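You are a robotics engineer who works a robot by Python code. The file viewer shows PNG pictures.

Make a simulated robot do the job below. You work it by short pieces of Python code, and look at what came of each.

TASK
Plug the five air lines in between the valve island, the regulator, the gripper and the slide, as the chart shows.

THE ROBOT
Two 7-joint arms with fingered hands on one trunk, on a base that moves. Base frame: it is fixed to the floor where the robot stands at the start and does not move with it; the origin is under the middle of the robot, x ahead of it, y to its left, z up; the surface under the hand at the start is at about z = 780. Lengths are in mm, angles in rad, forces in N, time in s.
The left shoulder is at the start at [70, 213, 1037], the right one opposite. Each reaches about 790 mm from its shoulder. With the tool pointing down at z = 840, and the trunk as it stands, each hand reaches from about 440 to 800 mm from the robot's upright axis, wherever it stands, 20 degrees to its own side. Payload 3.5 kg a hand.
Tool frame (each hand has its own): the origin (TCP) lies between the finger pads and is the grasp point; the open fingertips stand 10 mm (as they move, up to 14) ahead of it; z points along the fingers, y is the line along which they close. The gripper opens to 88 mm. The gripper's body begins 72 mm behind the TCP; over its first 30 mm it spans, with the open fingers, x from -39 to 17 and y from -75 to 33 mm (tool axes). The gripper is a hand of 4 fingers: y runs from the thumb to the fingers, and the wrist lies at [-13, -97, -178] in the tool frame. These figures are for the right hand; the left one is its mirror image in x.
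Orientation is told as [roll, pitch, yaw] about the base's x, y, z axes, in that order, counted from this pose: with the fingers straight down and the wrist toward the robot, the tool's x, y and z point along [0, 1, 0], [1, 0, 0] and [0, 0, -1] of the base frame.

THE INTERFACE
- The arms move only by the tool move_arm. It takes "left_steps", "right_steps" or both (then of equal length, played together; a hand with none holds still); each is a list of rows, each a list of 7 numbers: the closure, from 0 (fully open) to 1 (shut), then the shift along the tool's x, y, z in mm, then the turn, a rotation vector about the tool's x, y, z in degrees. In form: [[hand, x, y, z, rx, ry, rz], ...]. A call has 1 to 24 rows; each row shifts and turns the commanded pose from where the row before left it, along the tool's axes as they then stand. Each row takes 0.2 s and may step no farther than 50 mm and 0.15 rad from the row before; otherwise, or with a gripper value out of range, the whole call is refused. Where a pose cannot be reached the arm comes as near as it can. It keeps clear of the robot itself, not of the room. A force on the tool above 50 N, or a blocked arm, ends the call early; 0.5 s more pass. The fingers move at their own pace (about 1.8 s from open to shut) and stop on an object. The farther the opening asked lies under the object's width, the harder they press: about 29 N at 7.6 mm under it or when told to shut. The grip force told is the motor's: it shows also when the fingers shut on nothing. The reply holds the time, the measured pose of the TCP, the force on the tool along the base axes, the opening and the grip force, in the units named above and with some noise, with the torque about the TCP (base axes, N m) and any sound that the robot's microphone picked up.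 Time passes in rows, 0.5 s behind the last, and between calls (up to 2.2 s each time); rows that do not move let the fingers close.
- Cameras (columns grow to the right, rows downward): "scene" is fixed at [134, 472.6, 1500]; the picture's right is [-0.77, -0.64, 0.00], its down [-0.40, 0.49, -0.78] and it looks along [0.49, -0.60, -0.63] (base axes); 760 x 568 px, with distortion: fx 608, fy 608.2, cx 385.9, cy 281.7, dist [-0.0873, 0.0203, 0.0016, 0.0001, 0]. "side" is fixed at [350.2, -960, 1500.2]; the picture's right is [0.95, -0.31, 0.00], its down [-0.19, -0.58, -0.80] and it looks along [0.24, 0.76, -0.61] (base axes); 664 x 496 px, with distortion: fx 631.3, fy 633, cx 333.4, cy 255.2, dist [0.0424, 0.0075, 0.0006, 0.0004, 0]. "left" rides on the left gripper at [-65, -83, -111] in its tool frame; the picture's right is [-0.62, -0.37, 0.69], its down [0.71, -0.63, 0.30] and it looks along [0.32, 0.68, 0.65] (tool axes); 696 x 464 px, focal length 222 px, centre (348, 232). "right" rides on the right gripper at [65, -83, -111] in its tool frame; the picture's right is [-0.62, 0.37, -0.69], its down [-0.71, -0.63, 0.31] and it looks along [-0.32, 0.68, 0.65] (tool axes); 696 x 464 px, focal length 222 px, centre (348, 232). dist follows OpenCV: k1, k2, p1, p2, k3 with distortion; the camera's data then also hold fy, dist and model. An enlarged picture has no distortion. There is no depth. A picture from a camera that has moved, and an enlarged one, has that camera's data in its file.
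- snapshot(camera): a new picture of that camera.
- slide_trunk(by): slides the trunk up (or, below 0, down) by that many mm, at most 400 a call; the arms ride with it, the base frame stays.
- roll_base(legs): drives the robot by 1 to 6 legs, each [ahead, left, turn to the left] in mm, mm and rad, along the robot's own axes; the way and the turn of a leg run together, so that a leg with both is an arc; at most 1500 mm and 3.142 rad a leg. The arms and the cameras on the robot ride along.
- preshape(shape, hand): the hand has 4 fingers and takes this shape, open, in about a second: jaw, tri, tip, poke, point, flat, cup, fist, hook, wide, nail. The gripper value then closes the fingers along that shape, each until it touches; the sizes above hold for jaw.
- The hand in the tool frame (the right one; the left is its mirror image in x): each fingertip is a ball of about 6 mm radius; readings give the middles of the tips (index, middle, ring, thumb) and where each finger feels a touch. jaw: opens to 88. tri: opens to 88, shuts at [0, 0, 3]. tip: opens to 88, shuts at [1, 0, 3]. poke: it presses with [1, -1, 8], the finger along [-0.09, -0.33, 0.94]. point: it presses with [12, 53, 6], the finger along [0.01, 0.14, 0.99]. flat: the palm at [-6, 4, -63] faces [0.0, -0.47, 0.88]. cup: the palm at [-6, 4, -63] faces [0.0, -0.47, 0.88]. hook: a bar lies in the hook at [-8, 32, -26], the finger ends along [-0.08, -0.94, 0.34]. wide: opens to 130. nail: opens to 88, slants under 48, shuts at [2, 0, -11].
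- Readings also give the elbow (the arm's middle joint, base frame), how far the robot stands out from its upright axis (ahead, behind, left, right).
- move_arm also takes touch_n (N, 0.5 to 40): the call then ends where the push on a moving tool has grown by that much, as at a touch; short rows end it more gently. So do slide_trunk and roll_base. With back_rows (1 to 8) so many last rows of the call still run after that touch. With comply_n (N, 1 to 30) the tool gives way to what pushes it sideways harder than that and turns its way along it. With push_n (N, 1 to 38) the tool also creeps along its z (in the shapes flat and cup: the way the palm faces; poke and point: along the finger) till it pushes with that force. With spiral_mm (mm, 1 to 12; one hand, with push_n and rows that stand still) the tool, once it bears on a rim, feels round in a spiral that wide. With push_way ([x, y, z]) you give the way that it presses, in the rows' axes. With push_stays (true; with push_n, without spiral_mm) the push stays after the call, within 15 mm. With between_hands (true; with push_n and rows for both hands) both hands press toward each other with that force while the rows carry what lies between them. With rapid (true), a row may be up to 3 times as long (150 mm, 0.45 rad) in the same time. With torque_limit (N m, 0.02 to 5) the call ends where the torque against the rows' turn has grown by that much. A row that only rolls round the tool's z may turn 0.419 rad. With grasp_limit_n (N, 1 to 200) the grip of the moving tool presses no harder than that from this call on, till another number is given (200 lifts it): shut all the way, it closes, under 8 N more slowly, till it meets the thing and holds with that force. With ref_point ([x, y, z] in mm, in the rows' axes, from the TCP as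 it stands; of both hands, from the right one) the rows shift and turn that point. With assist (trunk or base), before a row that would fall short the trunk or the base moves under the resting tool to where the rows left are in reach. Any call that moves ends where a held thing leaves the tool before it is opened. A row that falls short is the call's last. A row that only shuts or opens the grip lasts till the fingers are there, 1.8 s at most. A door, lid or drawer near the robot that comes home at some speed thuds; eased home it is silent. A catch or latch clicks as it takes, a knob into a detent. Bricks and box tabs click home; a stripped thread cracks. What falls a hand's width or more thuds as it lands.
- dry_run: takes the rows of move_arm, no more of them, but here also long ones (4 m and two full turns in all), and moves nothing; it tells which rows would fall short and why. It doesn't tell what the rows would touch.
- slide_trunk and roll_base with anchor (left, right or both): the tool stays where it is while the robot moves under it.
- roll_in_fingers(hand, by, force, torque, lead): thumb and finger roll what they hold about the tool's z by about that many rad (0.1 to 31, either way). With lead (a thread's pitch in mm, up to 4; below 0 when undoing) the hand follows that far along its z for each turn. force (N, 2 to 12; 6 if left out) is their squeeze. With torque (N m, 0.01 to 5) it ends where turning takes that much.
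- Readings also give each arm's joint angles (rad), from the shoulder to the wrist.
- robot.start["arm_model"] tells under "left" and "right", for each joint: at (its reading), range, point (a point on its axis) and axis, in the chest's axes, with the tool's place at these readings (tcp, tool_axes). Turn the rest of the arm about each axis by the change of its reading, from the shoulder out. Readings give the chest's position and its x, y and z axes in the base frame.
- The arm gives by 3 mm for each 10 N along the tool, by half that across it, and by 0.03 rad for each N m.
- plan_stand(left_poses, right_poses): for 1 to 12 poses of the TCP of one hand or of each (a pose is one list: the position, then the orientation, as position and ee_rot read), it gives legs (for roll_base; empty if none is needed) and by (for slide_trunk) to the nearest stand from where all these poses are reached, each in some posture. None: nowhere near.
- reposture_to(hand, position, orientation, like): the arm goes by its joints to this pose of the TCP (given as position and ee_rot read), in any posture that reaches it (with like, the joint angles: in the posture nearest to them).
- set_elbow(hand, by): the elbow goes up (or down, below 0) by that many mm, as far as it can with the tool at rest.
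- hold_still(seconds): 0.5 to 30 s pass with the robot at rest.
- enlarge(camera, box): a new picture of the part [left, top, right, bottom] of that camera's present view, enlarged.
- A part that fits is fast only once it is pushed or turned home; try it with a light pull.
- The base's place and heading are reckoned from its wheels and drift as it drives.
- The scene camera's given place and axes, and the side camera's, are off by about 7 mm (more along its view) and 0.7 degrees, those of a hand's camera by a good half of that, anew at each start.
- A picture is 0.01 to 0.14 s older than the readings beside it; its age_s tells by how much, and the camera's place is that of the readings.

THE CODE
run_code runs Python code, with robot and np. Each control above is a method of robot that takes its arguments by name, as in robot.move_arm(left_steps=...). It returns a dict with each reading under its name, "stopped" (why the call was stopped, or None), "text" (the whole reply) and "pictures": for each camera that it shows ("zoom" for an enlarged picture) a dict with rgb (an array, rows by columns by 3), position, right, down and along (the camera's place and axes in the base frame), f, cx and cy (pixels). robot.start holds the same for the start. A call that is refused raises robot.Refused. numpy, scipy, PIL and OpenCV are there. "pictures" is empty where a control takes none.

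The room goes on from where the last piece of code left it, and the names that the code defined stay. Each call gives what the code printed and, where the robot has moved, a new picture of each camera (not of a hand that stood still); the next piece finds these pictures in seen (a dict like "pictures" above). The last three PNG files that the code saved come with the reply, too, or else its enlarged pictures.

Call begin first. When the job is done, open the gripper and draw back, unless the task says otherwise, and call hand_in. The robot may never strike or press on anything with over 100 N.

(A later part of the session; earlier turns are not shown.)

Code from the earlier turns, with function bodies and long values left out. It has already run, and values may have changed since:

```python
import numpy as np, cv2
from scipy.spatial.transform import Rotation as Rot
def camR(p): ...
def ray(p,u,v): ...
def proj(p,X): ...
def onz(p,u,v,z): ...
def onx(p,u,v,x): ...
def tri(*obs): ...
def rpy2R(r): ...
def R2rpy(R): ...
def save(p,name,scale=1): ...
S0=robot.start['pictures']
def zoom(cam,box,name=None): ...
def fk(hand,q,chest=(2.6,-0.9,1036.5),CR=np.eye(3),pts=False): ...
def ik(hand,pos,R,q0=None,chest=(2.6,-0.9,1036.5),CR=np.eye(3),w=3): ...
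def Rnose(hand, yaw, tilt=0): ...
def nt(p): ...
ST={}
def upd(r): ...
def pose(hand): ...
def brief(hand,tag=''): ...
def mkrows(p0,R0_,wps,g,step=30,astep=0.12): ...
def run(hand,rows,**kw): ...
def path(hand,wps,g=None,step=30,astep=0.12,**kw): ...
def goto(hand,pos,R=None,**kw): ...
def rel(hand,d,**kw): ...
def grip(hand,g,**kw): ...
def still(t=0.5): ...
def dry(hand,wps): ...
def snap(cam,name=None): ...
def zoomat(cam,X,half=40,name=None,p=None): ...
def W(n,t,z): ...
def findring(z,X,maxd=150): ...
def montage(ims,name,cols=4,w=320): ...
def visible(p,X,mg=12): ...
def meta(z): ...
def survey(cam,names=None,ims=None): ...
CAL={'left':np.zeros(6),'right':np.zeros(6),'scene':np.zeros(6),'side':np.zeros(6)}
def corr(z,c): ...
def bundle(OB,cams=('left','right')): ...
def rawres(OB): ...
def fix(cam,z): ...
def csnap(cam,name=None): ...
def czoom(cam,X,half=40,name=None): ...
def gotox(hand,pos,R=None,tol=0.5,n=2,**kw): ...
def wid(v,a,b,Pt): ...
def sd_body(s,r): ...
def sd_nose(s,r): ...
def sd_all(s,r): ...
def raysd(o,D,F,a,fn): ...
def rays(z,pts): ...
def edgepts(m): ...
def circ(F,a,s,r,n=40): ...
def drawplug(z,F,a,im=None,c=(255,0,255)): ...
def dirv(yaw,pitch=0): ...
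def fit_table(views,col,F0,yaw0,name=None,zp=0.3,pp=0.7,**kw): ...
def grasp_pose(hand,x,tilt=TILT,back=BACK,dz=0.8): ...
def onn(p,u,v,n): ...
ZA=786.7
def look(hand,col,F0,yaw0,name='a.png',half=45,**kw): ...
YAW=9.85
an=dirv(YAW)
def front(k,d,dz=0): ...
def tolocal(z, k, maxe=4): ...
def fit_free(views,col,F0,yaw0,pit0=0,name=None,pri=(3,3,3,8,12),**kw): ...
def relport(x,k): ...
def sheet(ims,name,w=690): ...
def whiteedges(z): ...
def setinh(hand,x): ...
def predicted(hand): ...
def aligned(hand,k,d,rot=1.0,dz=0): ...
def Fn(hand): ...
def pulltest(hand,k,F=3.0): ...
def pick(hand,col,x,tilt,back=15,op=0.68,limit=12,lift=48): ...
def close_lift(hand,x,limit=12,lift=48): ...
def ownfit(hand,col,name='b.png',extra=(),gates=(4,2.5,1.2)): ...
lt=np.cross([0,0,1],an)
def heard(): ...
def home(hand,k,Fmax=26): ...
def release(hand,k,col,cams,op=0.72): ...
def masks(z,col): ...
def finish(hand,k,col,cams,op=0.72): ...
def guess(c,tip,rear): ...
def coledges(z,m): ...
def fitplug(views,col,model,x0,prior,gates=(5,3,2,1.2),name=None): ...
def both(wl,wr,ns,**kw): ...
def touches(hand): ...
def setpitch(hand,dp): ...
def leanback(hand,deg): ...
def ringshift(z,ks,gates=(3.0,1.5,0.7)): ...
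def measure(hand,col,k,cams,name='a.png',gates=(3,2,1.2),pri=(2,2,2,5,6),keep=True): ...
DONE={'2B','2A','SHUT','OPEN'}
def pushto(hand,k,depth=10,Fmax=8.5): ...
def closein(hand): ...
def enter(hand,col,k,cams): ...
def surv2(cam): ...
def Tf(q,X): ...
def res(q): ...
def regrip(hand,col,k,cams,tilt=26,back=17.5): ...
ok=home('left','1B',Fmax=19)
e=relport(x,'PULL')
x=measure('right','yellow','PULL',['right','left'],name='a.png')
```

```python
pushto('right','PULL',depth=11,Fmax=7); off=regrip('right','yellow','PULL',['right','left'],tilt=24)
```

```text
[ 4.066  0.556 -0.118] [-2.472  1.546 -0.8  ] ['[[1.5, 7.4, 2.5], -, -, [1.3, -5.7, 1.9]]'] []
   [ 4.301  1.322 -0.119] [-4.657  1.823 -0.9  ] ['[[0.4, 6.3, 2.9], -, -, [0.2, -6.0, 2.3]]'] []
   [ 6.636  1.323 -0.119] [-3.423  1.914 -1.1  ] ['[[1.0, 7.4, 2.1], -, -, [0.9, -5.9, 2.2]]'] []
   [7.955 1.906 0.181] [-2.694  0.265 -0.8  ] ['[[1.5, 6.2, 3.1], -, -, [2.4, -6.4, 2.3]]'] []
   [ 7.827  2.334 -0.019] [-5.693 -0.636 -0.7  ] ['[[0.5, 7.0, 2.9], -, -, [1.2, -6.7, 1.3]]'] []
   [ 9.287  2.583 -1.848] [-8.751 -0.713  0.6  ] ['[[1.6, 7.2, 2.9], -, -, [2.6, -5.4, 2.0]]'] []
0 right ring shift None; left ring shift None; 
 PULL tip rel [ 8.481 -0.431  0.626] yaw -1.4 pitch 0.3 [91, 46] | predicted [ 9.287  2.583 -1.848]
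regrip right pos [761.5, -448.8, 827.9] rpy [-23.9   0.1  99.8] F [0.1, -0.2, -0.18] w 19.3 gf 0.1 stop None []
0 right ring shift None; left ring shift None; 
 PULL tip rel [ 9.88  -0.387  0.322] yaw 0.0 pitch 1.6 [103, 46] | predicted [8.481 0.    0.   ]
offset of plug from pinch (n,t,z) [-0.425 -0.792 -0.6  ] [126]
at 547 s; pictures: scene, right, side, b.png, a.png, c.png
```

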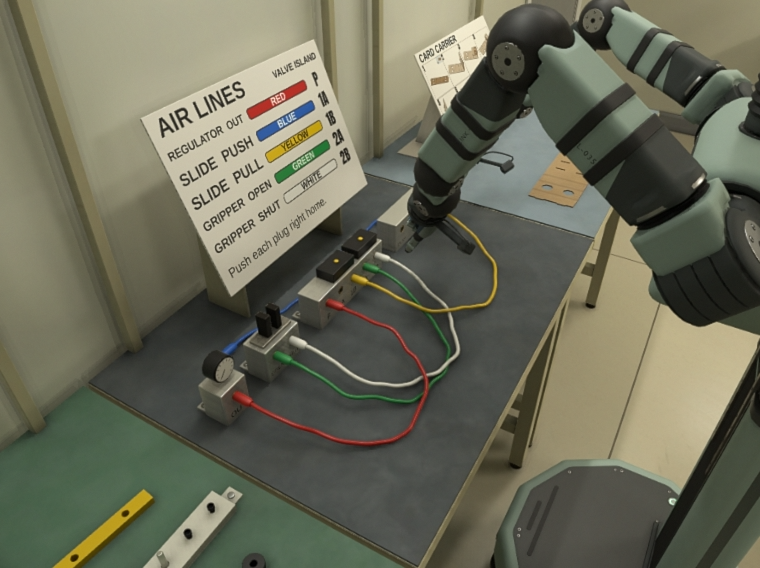

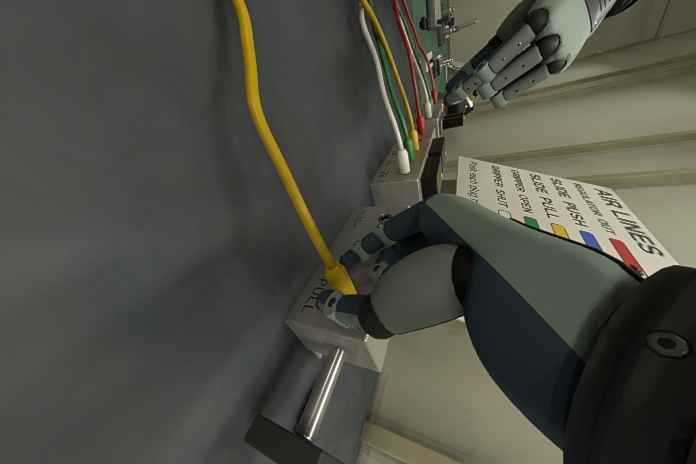

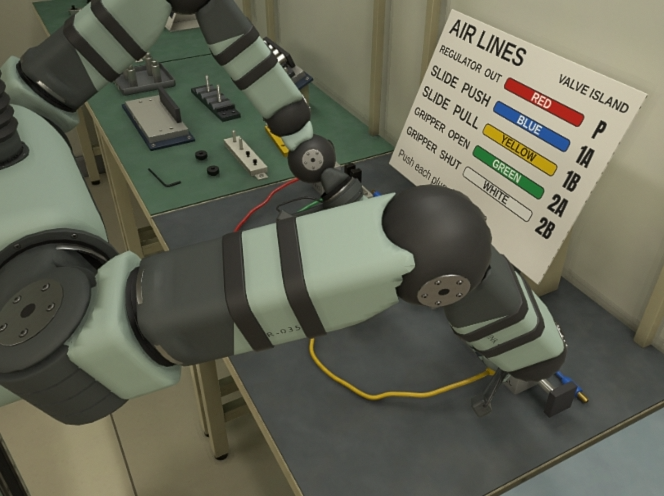

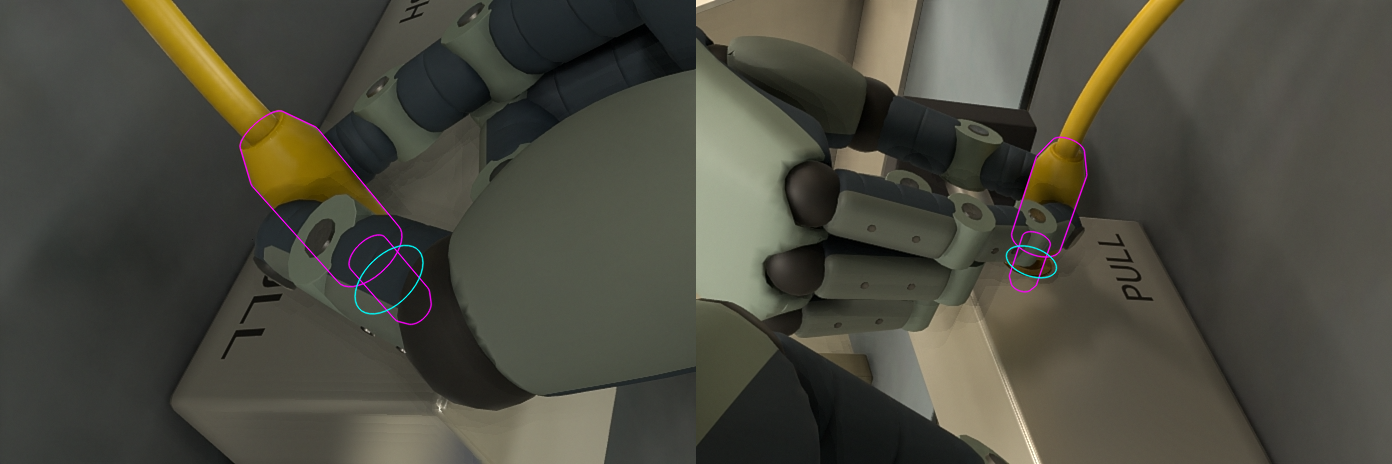

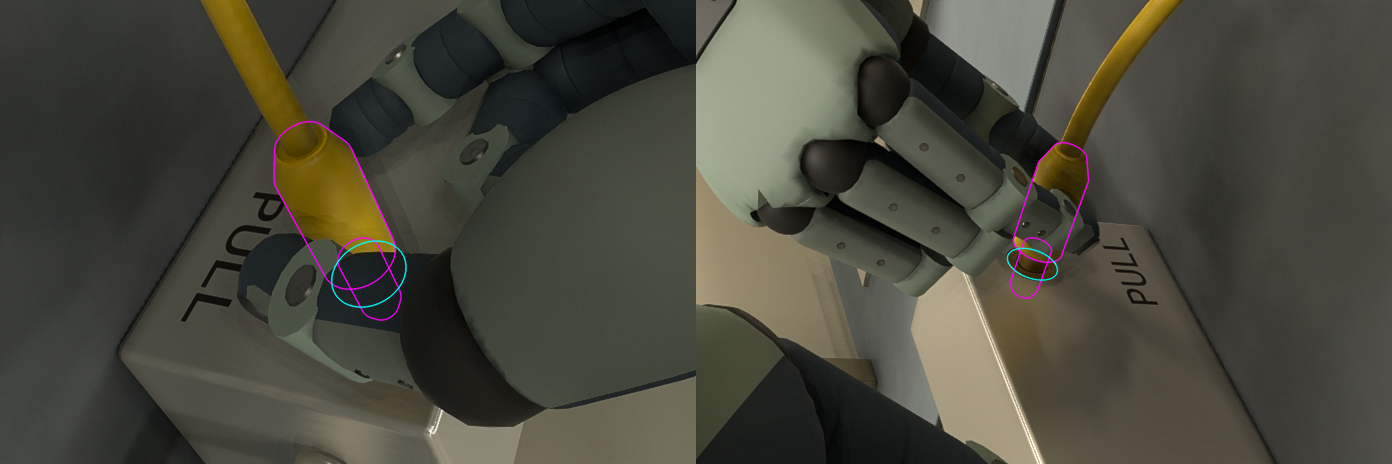

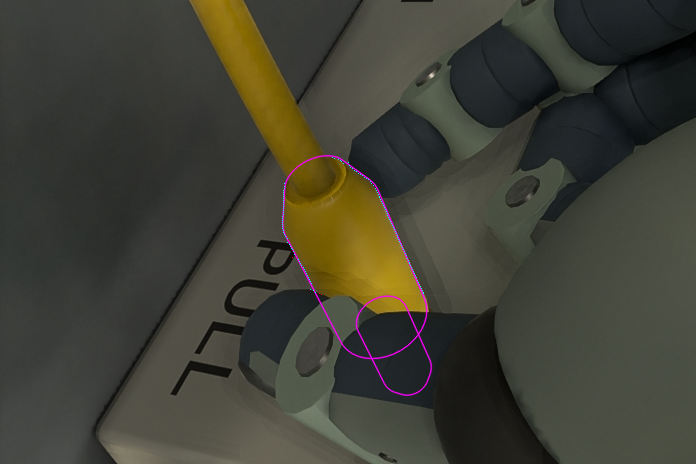

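```python
closein('right'); setinh('right',np.r_[front('PULL',5.7),YAW,0])
ok=home('right','PULL',Fmax=19); print(ok)
if ok: DONE.add('PULL'); finish('right','PULL','yellow',['left','right'],op=0.74)
```

```text
[0.004 0.141 0.27 ] ['[[-0.3, 5.8, 3.6], -, -, [0.0, -6.7, 2.5]]'] 9.6
grip 29.0 [ 0.097 -0.961 -0.12 ] []
   [ 9.061  1.58  -1.404] [-3.208 -0.356 -0.1  ] 28.6 ['[[1.2, 6.1, 2.9], -, -, [0.0, -7.3, 1.9]]'] [] 
   [ 8.959  2.34  -0.573] [-7.265  0.246  0.1  ] 29.0 ['[[0.7, 6.0, 2.5], -, -, [1.8, -6.6, 2.3]]'] [] 
   [11.131  0.891 -2.106] [-9.355 -0.101  0.3  ] 29.6 ['[[0.9, 6.0, 3.3], -, -, [0.7, -6.9, 1.7]]'] [] 
   [12.873  1.758 -0.839] [-10.298   1.484   0.6  ] 29.4 ['[[1.2, 5.7, 3.0], -, -, [0.1, -7.5, 2.3]]'] [] 
   [13.134  1.537 -0.94 ] [-13.468   1.932   1.3  ] 28.8 ['[[0.7, 6.4, 2.7], -, -, [1.2, -7.2, 2.4]]'] [] 
   [13.685  2.431 -0.877] [-14.379  -1.563   1.9  ] 29.2 ['[[1.5, 6.1, 4.0], -, -, [2.1, -7.5, 2.1]]'] [] 
   [14.058  1.656 -0.577] [-16.619  -2.189   1.3  ] 28.3 ['[[1.8, 5.9, 3.1], -, -, [2.9, -7.4, 1.8]]'] [] 
   [18.782  1.953  0.257] [-13.339  -0.83    0.3  ] 29.0 ['[[2.1, 5.8, 3.9], -, -, [4.4, -6.8, 2.1]]'] ['heard: snap'] 
True
stop [19.533  1.141 -0.081] [-16.367  -1.32    2.   ] []
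  pull [-11.568  -0.336   0.57 ] [18.032  2.283 -0.108] []
  pull [-7.397  1.65  -0.33 ] [17.597  2.059  0.095] []
  pull [-1.389  1.063  0.12 ] [17.758  1.006 -0.533] []
  pull [1.025 1.751 0.12 ] [17.214  0.796 -0.633] []
  pull [3.231 1.012 0.14 ] [17.052  0.954 -0.033] []
  rest [ 2.658  1.162 -0.93 ]
open right pos [769.1, -446.1, 827.7] rpy [-23.9  -0.3  99.9] F [0.76, 0.3, -0.69] w 22.8 gf 0.1 stop None []
clear right pos [740.6, -449.4, 899.4] rpy [-23.9  -0.3  99.9] F [-0.1, 0.27, 0.07] w 23.3 gf 0.0 stop None []
at 569 s; pictures: scene, right, side, a.png
```

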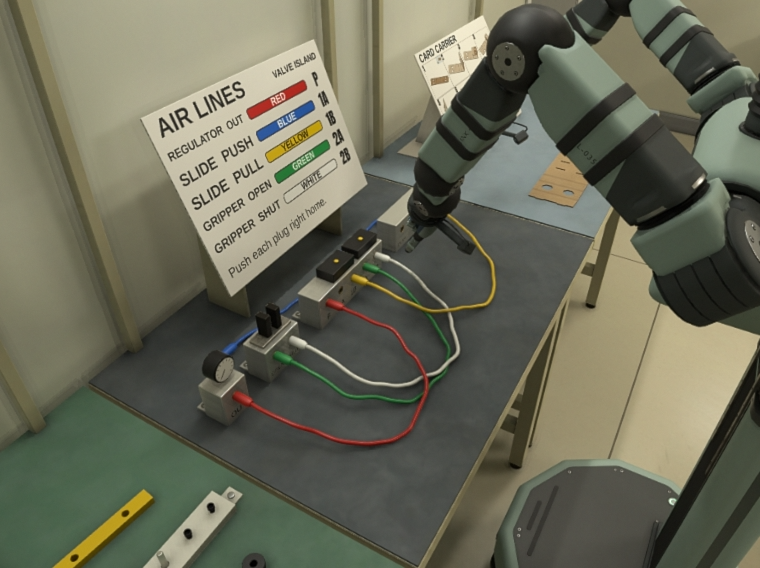

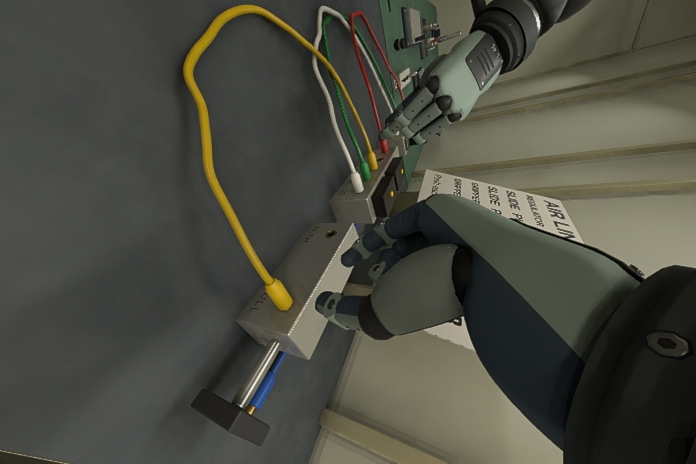

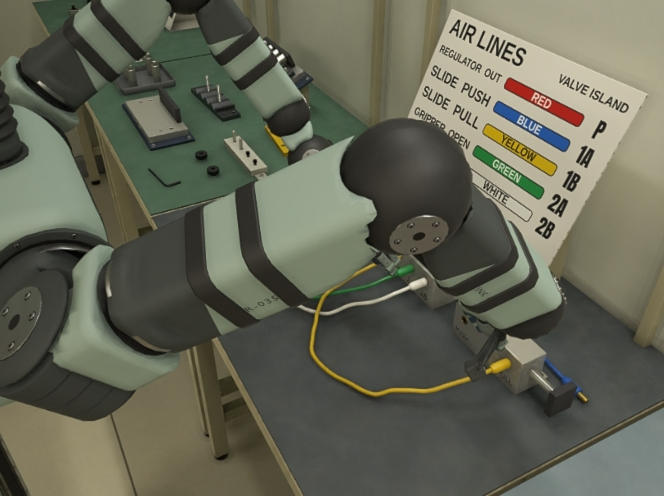

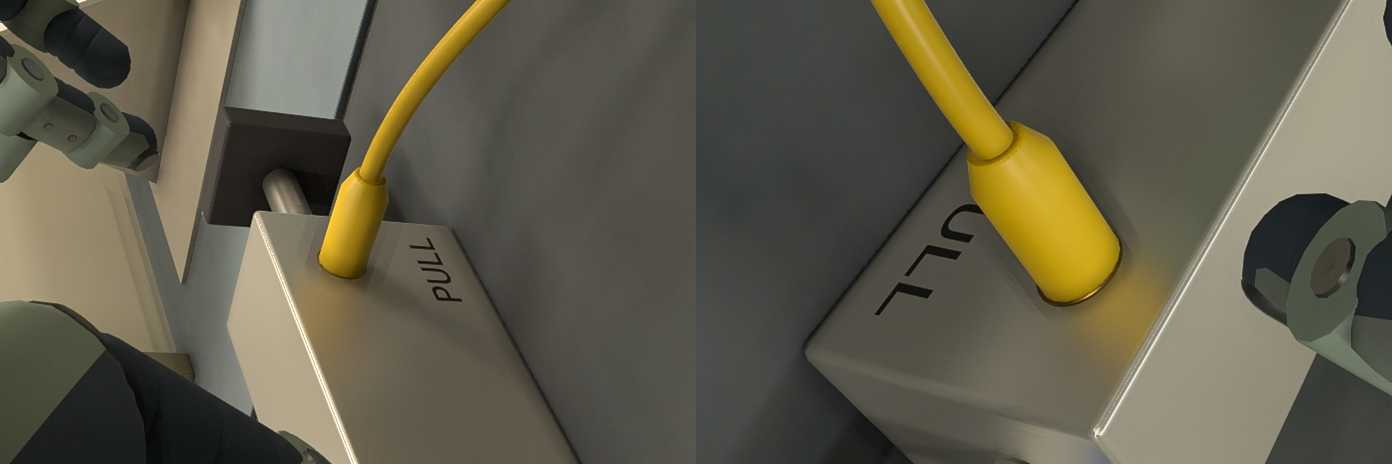

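```python
goto('left',W(590,-120,940),Rnose('left',60,15))
wr=[(W(660,-620,930),Rnose('right',-40,10)),(W(770,-660,920),Rnose('right',-80,0))]
print(dry('right',wr)[:50]); path('right',wr,g=0.70); still(); brief('right')
b1=czoom('right',W(760,-630,800),70,'a.png'); r1=csnap('right')
s1=czoom('side',W(750,-625,800),55,'b.png')
```

```text
every row is in reach
right fingertips at the last
 right pos [872.1, -517.3, 918.4] rpy [-0.1  0.   9.9] F [0.09, -0.19, 0.21] w 25.5 gf 0.0 stop None []
at 576 s; pictures: scene, right, left, side, a.png, b.png
```

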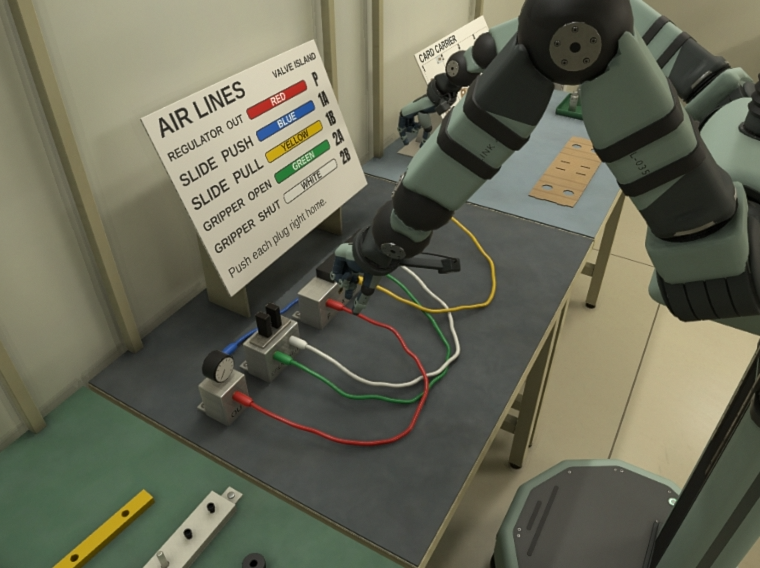

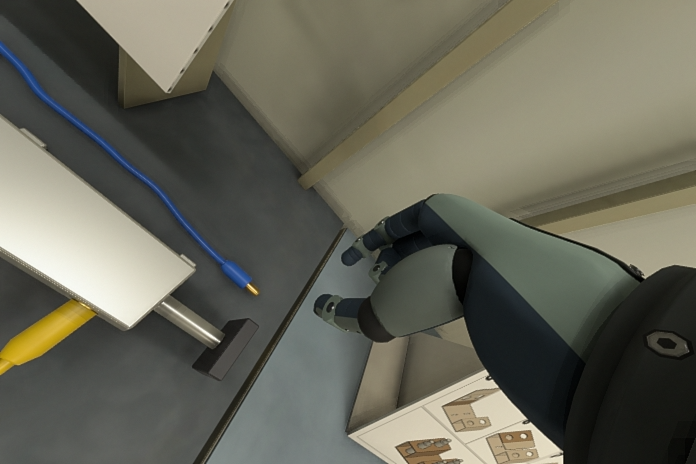

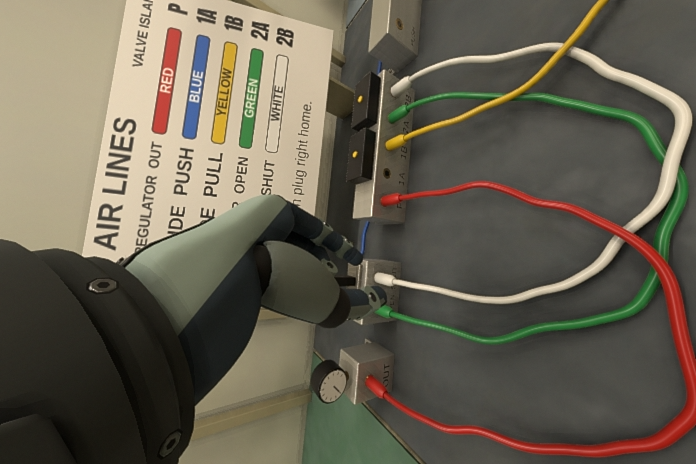

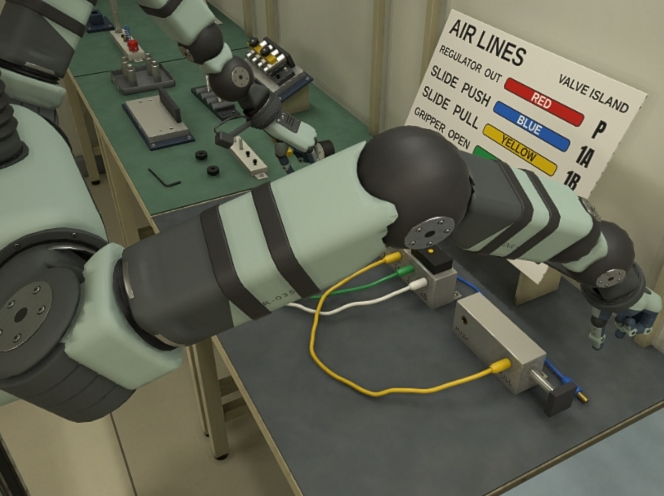

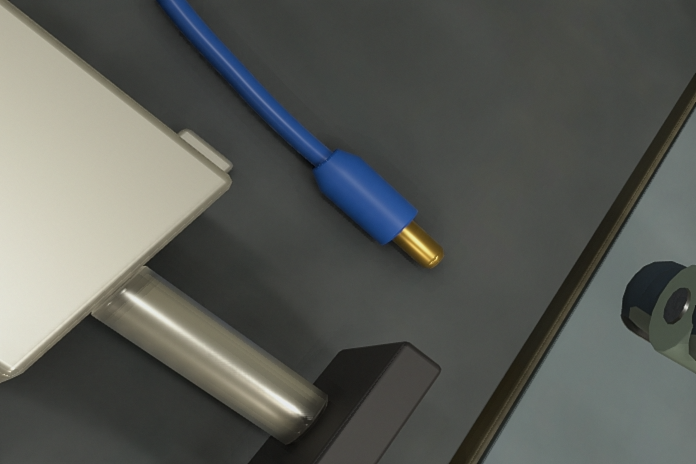

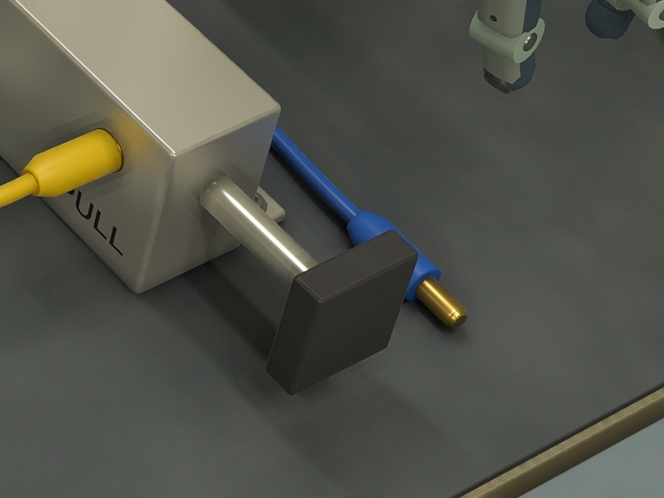

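```python
gb=guess(b1,(434,261),(325,160))
xb=fit_table([b1,s1],'blue',gb[:3],gb[3],'a.png')
for n,a,b in [('slide back top',(231,180),(281,108)),('plate top back inner',(405,343),(392,230)),('plate top back outer',(441,370),(419,253)),('rod at slide',(118,292),(213,194))]:
    X,e=tri((b1,*a),(s1,*b)); print(n,nt(X),e)
sd=csnap('side'); sc=csnap('scene')
for n,o in [('chart low right',[(r1,168,92),(sd,541,283),(sc,368,186)]),('chart top right',[(sd,646,94),(sc,315,40)]),('chart low left',[(sd,389,164),(sc,232,296)]),('foot right front',[(r1,124,108),(sd,517,305)])]:
    X,e=tri(*o); print(n,nt(X),e)
for u,v in [(0,45),(45,97),(100,143),(150,183),(190,232)]: print(nt(onz(r1,u,v,783)))
for u,v in [(222,355),(240,342),(262,328),(297,301)]: print(nt(onz(sc,u,v,785)))
```

```text
guess [ 774.377 -642.105  786.7  ] -83.05527054370651 45.03734196483504
blue F [ 874.941 -497.861  787.243] nt [ 775.196 -642.229  787.243] yaw -80.8 pitch -0.8 good [92, 53]
slide back top [ 740.271 -598.424  844.714] [0.3, 0.3]
plate top back inner [ 736.79  -649.87   841.549] [0.4, 0.4]
plate top back outer [ 736.777 -660.551  842.091] [0.4, 0.4]
rod at slide [ 717.405 -600.389  819.322] [0.2, 0.2]
chart low right [ 800.015 -508.306  879.972] [0.9, 4.8, 5.1]
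chart top right [ 908.213 -507.085 1158.317] [1.4, 1.4]
chart low left [797.979 -89.934 881.367] [0.2, 0.2]
foot right front [ 821.399 -458.873  791.73 ] [0.6, 0.6]
[ 794.494 -393.022  783.   ]
[ 787.08  -432.901  783.   ]
[ 787.752 -474.888  783.   ]
[ 789.703 -518.3    783.   ]
[ 779.332 -570.869  783.   ]
[801.862 -47.305 785.   ]
[796.169 -86.091 785.   ]
[ 785.857 -132.127  785.   ]
[ 776.193 -221.082  785.   ]
at 576 s; pictures: a.png
```

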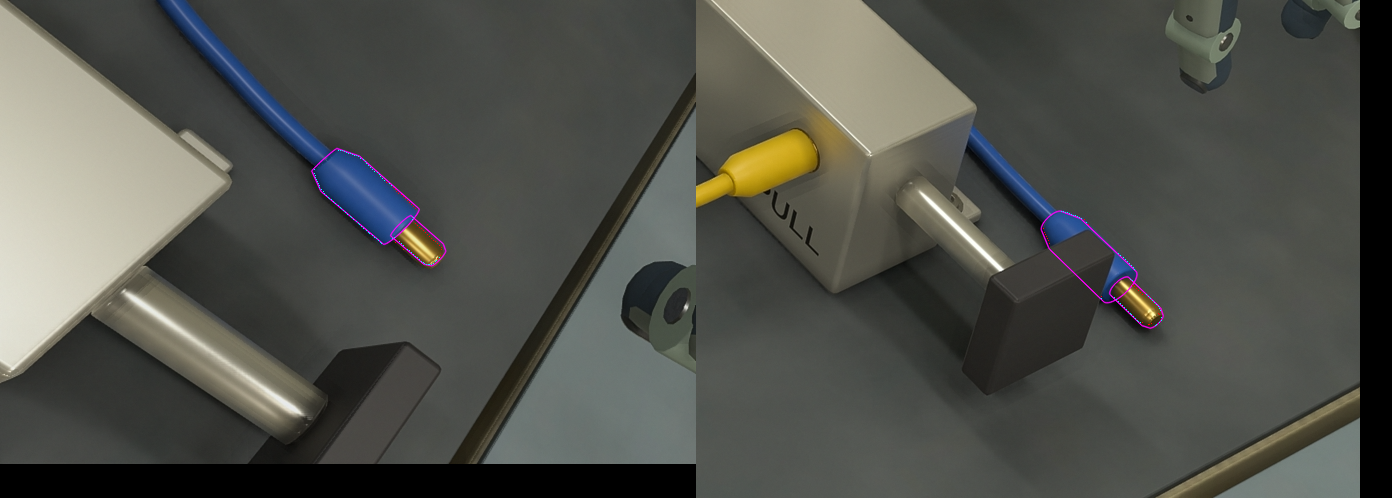

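```python
goto('right',W(720,-650,930),Rnose('right',-80,0)); still(); r2=csnap('right','a.png')
print('stand low front-left',nt(onz(r1,347,432,782)),nt(onz(r1,409,335,782)))
sc0=corr(S0['scene'],CAL['scene'])
for u,v in [(467,168),(522,112),(400,153)]: print(nt(onz(sc0,u,v,782)))
for u,v in [(415,52),(484,15)]: print([nt(onz(sc0,u,v,z)) for z in (950,1000,1050)])
CRz=Rot.from_euler('z',0.1726).as_matrix(); q=np.array(ST['right_joint angles'])
for (n,t,z,yaw,tilt) in [(775,-627,790,-80,0),(765,-640,880,-80,-18),(720,-670,1000,-85,-38),(670,-690,1150,-90,-52),(630,-690,1300,-90,-65),(600,-660,1440,-85,-78),(560,-650,1480,-80,-85),(480,-640,1450,-80,-85),(450,-500,1270,-60,-80),(450,-350,1100,-30,-65),(520,-270,960,0,-40),(620,-250,790,10,0)]:
    out=[]
    for ch in (1130,1200,1270):
        q1,e,m=ik('right',W(n,t,z),Rnose('right',yaw,tilt),q0=q,chest=W(93,-372,ch),CR=CRz); out.append((round(e),round(m,2)))
        if ch==1200: qn=q1
    q=qn; print((n,t,z,yaw,tilt),out,q.round(1))
```

```text
stand low front-left [ 720.165 -845.463  782.   ] [ 887.368 -926.056  782.   ]
[ 716.786 -856.911  782.   ]
[  717.603 -1276.253   782.   ]
[ 901.268 -845.18   782.   ]
[array([ 1013.126, -1135.541,   950.   ]), array([ 940.686, -990.909, 1000.   ]), array([ 868.246, -846.278, 1050.   ])]
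[array([ 1000.344, -1630.607,   950.   ]), array([  929.08 , -1440.418,  1000.   ]), array([  857.817, -1250.228,  1050.   ])]
(775, -627, 790, -80, 0) [(0, np.float64(0.8)), (0, np.float64(0.65)), (10, np.float64(0.17))] [ 1.4  0.3  0.9  0.7  0.4 -0.1 -0.9]
(765, -640, 880, -80, -18) [(0, np.float64(1.02)), (0, np.float64(0.95)), (0, np.float64(0.72))] [ 1.6  0.6  0.8  1.   0.2 -0.2 -0.7]
(720, -670, 1000, -85, -38) [(0, np.float64(0.88)), (0, np.float64(1.09)), (0, np.float64(1.21))] [ 1.8  1.   1.   1.3  0.4 -0.3 -0.7]
(670, -690, 1150, -90, -52) [(0, np.float64(0.62)), (0, np.float64(0.79)), (0, np.float64(0.95))] [ 2.   1.3  1.3  1.5  0.7 -0.4 -0.5]
(630, -690, 1300, -90, -65) [(0, np.float64(0.46)), (0, np.float64(0.58)), (0, np.float64(0.77))] [ 2.2  1.3  1.5  1.5  0.9 -0.6 -0.3]
(600, -660, 1440, -85, -78) [(0, np.float64(0.37)), (0, np.float64(0.54)), (0, np.float64(0.71))] [ 2.4  1.1  1.6  1.3  0.9 -0.7 -0.1]
(560, -650, 1480, -80, -85) [(0, np.float64(0.35)), (0, np.float64(0.57)), (0, np.float64(0.72))] [ 2.4  1.2  1.7  1.3  0.9 -0.8  0. ]
(480, -640, 1450, -80, -85) [(0, np.float64(0.39)), (0, np.float64(0.58)), (0, np.float64(0.56))] [ 2.4  1.4  1.8  1.7  0.9 -0.7  0.2]
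(450, -500, 1270, -60, -80) [(0, np.float64(0.34)), (0, np.float64(0.23)), (0, np.float64(0.18))] [ 2.1  1.5  1.5  2.3  0.3 -0.6  0.1]
(450, -350, 1100, -30, -65) [(0, np.float64(0.49)), (0, np.float64(0.49)), (0, np.float64(0.55))] [ 1.8  0.8  1.1  2.   0.1 -0.5 -0.4]
(520, -270, 960, 0, -40) [(0, np.float64(0.54)), (0, np.float64(0.5)), (0, np.float64(0.44))] [ 1.6  0.1  1.1  1.2  0.4 -0.9 -1.2]
(620, -250, 790, 10, 0) [(0, np.float64(0.28)), (0, np.float64(0.17)), (15, np.float64(0.05))] [ 1.4 -0.2  0.8  0.6  0.2 -0.6 -1.7]
at 578 s; pictures: scene, right, side, a.png
```

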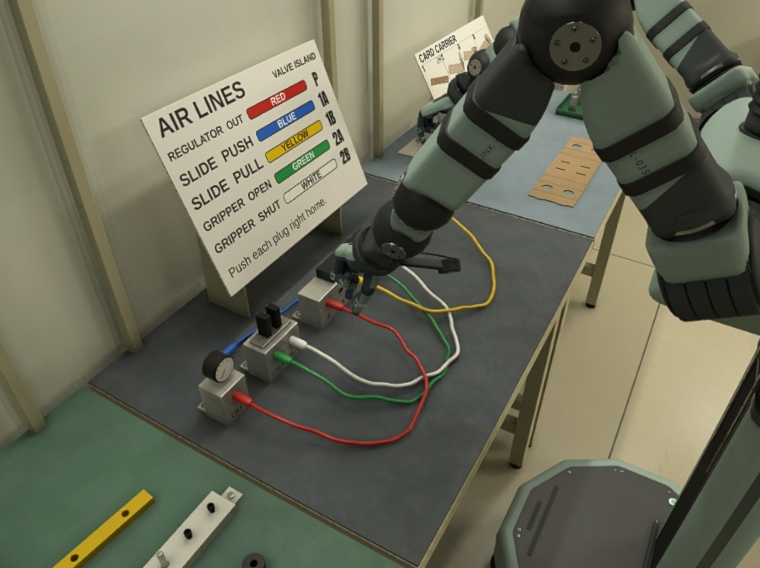

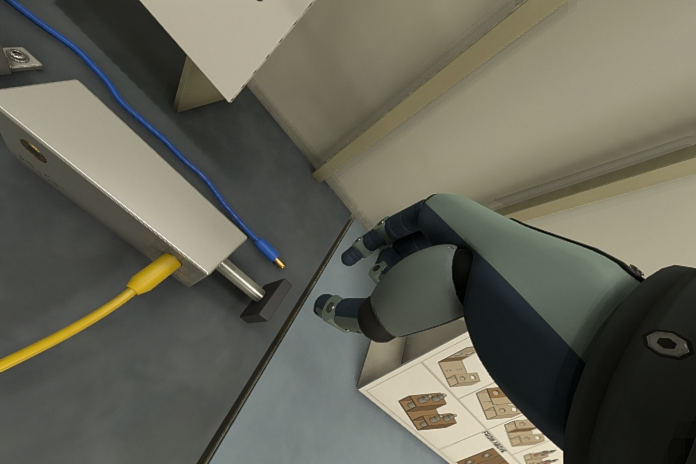

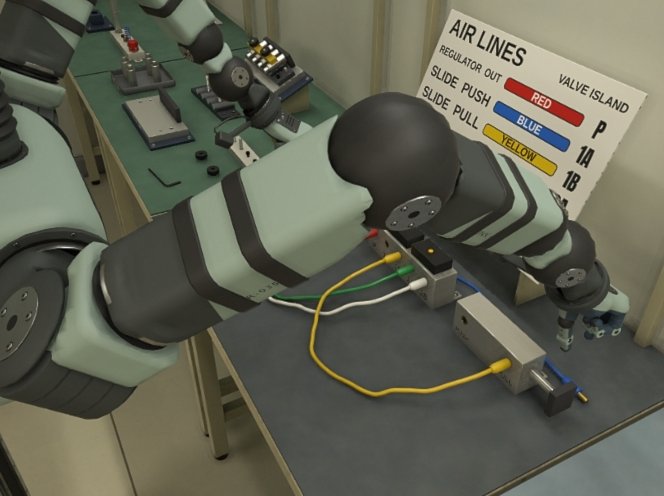

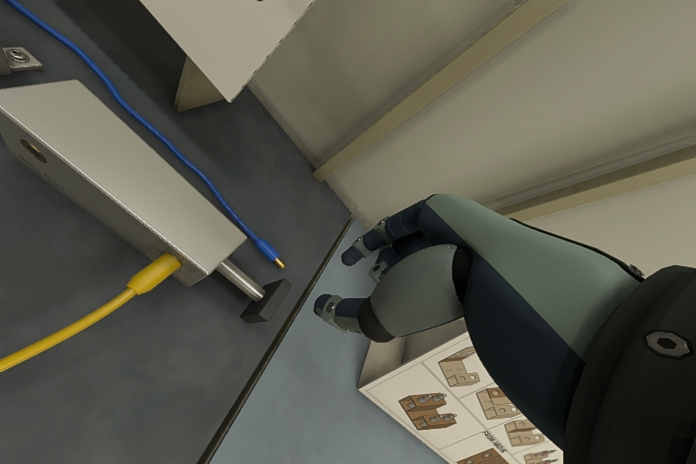

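```python
xb[2]=ZA; xb[4]=0
p,R=grasp_pose('right',xb,tilt=0,back=15.5,dz=0)
goto('right',p+[0,0,90],R,g=0.72); gotox('right',p+[0,0,70],R,n=1)
r=goto('right',p+[0,0,14],R,step=5,touch_n=3); still(); brief('right'); print(p)
v=czoom('right',xb[:3]-10*dirv(xb[3]),50); s1=czoom('side',W(760,-625,815),50)
sheet([drawplug(v,xb[:3],dirv(xb[3])),drawplug(s1,xb[:3],dirv(xb[3]))],'a.png')
```

```text
right pos [874.2, -482.1, 804.9] rpy [ 0.2 -0.1  8.9] F [-0.2, 0.19, -0.07] w 24.6 gf 0.2 stop None []
[ 872.452 -482.562  789.7  ]
at 584 s; pictures: scene, right, side, a.png
```

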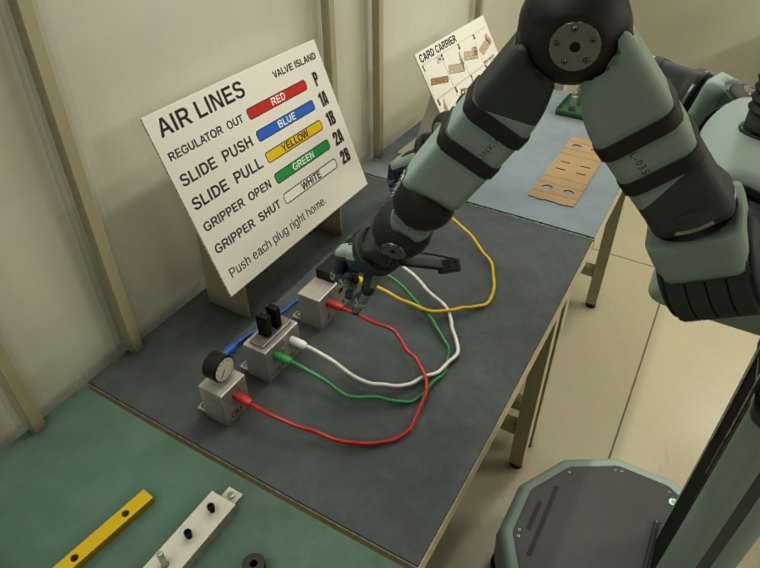

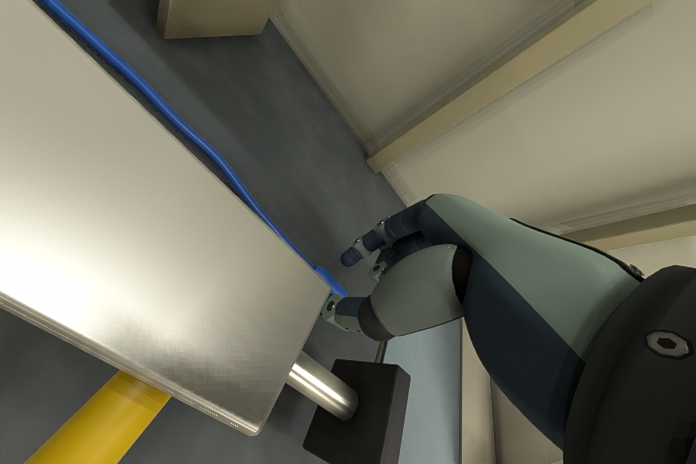

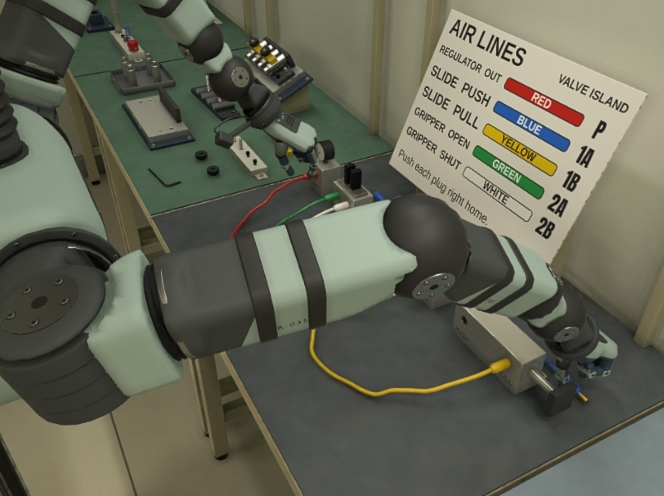

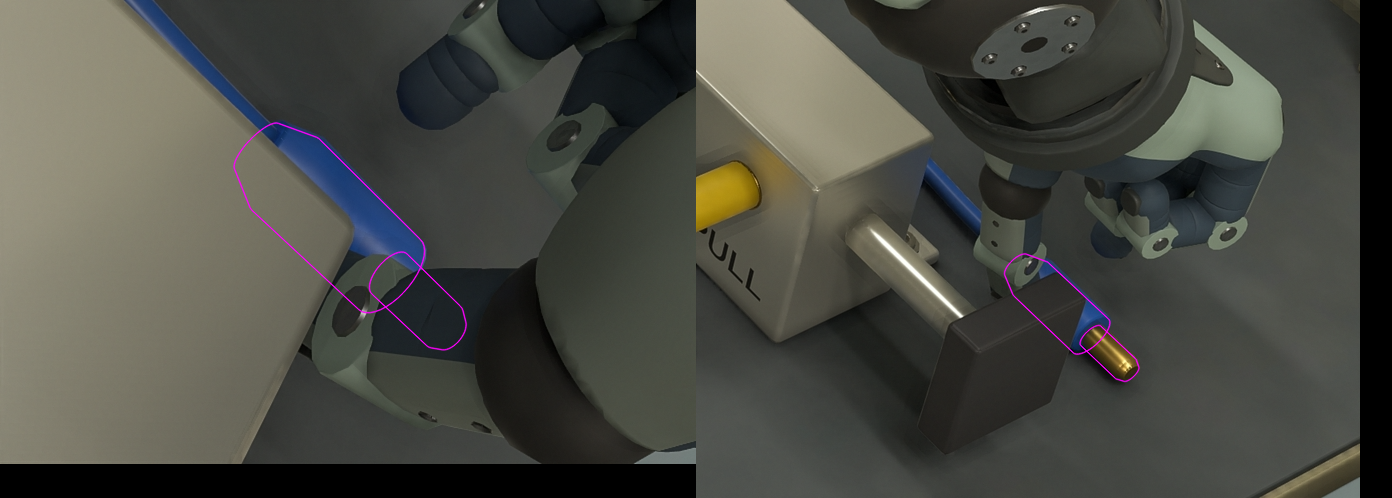

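```python
goto('right',p+[0,0,10],R)
r=goto('right',p+[0,0,-5],R,step=2,touch_n=3); brief('right','down'); print(p)
if r['stopped'] and abs(pose('right')[0][2]-p[2])<2.8:
    close_lift('right',xb,lift=40)
    path('right',[(W(772,-634,865),Rnose('right',-80,-10)),(W(760,-645,900),Rnose('right',-81,-20))],step=8,astep=0.05); still(); brief('right')
    ownfit('right','blue')
```

```text
STOPPED stopped in row 7 (right hand): the force on the tool changed by as much as was asked; the commanded pose now lies on the row's line, as far along as the tool got
down right pos [871.6, -480.5, 789.8] rpy [-0.1  0.2  9.3] F [0.8, -0.7, 0.3] w 24.6 gf 0.1 stop stopped in row 7 (right hand): the force on the tool changed by as much as was asked; the commanded pose now lies on the row's line, as far along as the tool got ['right_touch: [[3.1, 19.6, 9.5], -, -, -]']
[ 872.452 -482.562  789.7  ]
shut right pos [871.7, -480.2, 789.6] rpy [-0.1  0.2  9.3] F [-0.33, -0.2, 3.39] w 8.6 gf 11.9 stop None ['right_touch: [[1.5, 6.4, 2.8], -, -, [1.3, -7.0, 3.7]]']
in hand (array([-17.947,  -1.   ,   2.935]), array([-1.   , -0.001,  0.002]))
lifted right pos [871.9, -481.3, 829.0] rpy [-0.1  0.2  9.3] F [0.29, 0.51, -0.15] w 9.0 gf 12.2 stop None ['right_touch: [[0.9, 7.2, 2.0], -, -, [1.6, -5.3, 3.0]]']
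 right pos [862.1, -501.7, 901.5] rpy [20.1 -0.1  9.2] F [-0.24, 0.33, -0.51] w 9.0 gf 11.9 stop None ['right_touch: [[0.9, 7.1, 3.0], -, -, [1.1, -5.7, 3.2]]']
own fit [ 1.395  0.433 -0.088 -0.057  0.001] [53] yaw,pitch [-80.778 -16.902] (array([-16.524,  -0.543,   1.824]), array([-0.998,  0.001, -0.055]))
at 594 s; pictures: scene, right, side, b.png
```

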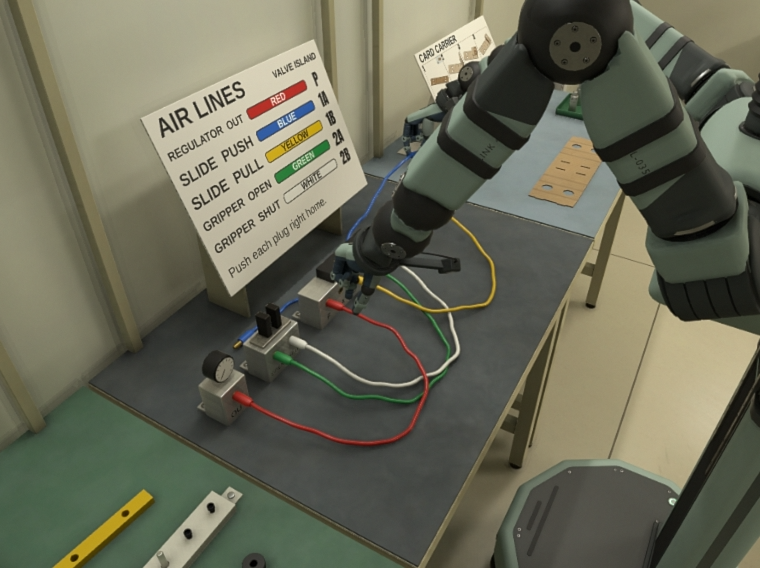

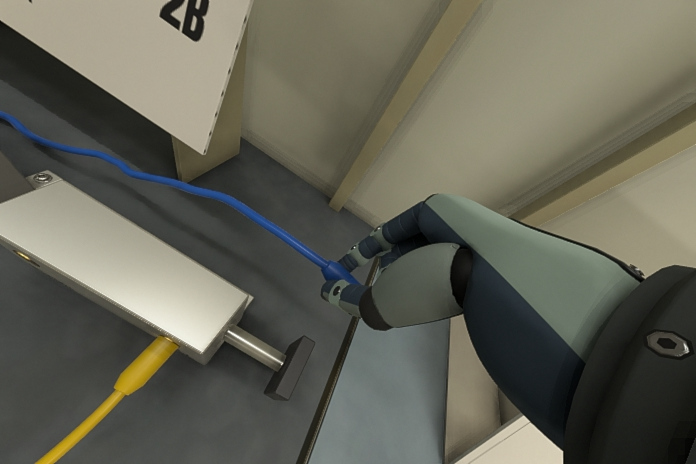

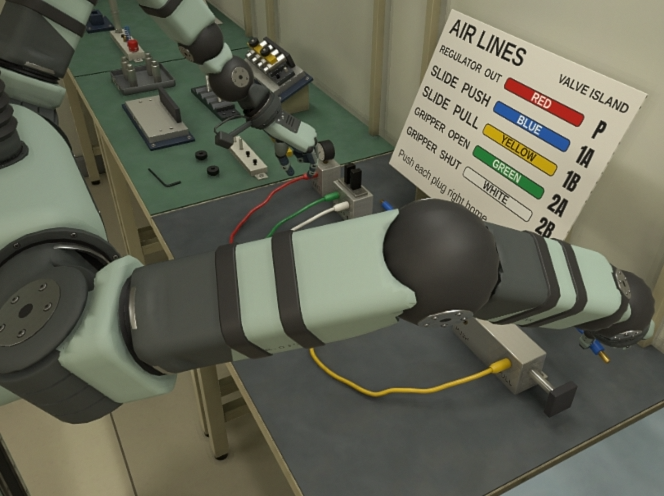

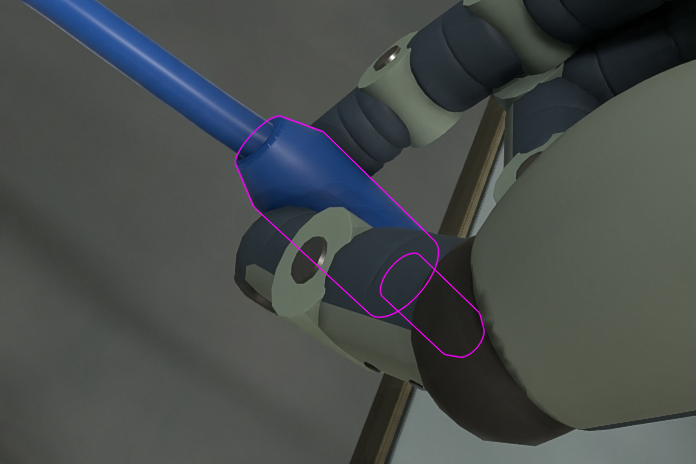

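```python
q=np.array(ST['right_joint angles'])
LIFT=[(745,-655,935,-82,20),(715,-680,1020,-85,38),(675,-700,1150,-80,52),(640,-690,1300,-60,66),(615,-660,1420,-30,80),(570,-650,1485,0,90)]
for (n,t,z,yaw,tilt) in LIFT+[(480,-640,1450,0,90)]:
    out=[]
    for ch in (1130,1200,1270):
        q1,e,m=ik('right',W(n,t,z),Rnose('right',yaw,tilt),q0=q,chest=W(93,-372,ch),CR=CRz); out.append((round(e),round(float(m),2)))
        if ch==1130: qn=q1
    q=qn; print((n,t,z,yaw,tilt),out,q.round(1))
print(dry('right',[(W(n,t,z),Rnose('right',yaw,tilt)) for n,t,z,yaw,tilt in LIFT]))
```

```text
(745, -655, 935, -82, 20) [(0, 0.67), (0, 0.72), (0, 0.75)] [ 2.1  0.3  0.6  1.3  0.8  0.  -0.7]
(715, -680, 1020, -85, 38) [(0, 0.51), (0, 0.52), (0, 0.53)] [ 2.3  0.1  0.4  1.4  1.  -0.  -0.6]
(675, -700, 1150, -80, 52) [(0, 0.36), (0, 0.44), (0, 0.45)] [ 2.6  0.1  0.4  1.5  1.1 -0.1 -0.8]
(640, -690, 1300, -60, 66) [(0, 0.11), (0, 0.15), (0, 0.23)] [ 2.9  0.4  0.7  1.6  1.2  0.1 -1.4]
(615, -660, 1420, -30, 80) [(0, 0.21), (0, 0.22), (0, 0.25)] [ 2.7  0.8  1.4  1.6  1.3  0.2 -2.2]
(570, -650, 1485, 0, 90) [(0, 0.3), (0, 0.39), (0, 0.42)] [ 2.7  1.   1.7  1.5  1.1 -0.2 -2.7]
(480, -640, 1450, 0, 90) [(0, 0.22), (0, 0.31), (0, 0.1)] [ 2.7  1.2  1.9  1.9  1.2 -0.2 -2.5]
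every row is in reach
right fingertips at the last pose, as now bent (base frame): [[673.0, -532.0, 1481.0], [621.0, -544.0, 1489.0], [615.0, -546.0, 1503.0], [672.0, -552.0, 1481.0]]
at 594 s; pictures: scene, side
```

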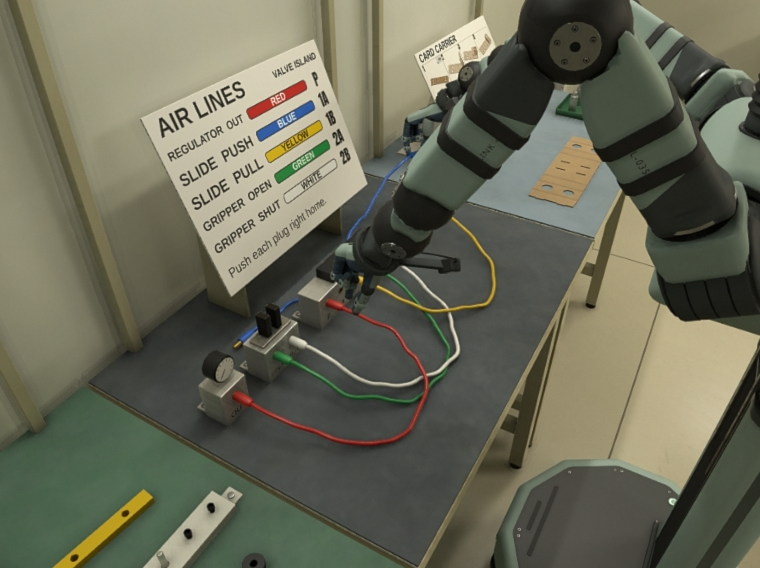

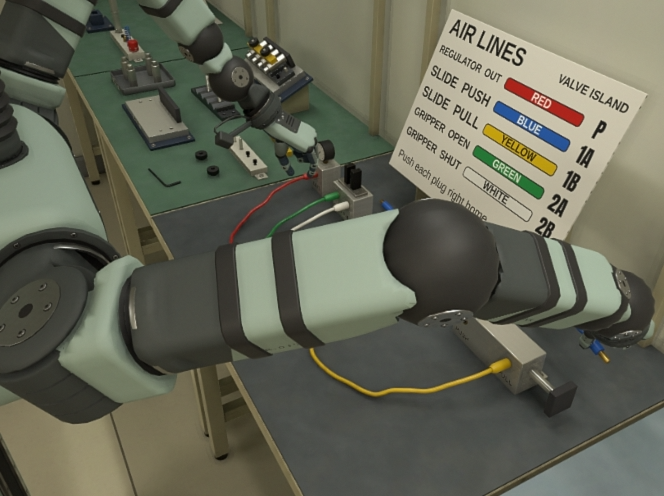

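```python
def lw(a): return [(W(n,t,z),Rnose('right',yaw,tilt)) for n,t,z,yaw,tilt in a]
goto('left',W(560,30,950),Rnose('left',80,5))
path('right',lw(LIFT[:1]),step=10,astep=0.07); brief('right')
path('right',lw(LIFT[1:3]),step=15,astep=0.07,touch_n=3); still(); brief('right'); print(ST['right_joint angles'],ST['right_elbow'])
zoom('scene',[230,120,530,360],'a.png')
```

```text
right pos [846.4, -515.9, 933.6] rpy [-20.1   0.2   7.6] F [-0.6, 0.1, 0.3] w 9.0 gf 12.4 stop None ['right_touch: [[1.2, 6.9, 3.0], -, -, [0.2, -5.9, 2.8]]']
 right pos [784.2, -572.9, 1148.7] rpy [-51.7  -0.1  10.1] F [0.3, 0.02, -0.34] w 9.0 gf 12.1 stop None ['right_touch: [[1.1, 7.3, 3.7], -, -, [0.4, -5.9, 3.0]]']
[2.693, -0.155, 0.047, 1.646, 0.693, -0.22, -0.628] [403.0, -477.5, 1376.9]
at 609 s; pictures: scene, right, left, side, a.png
```

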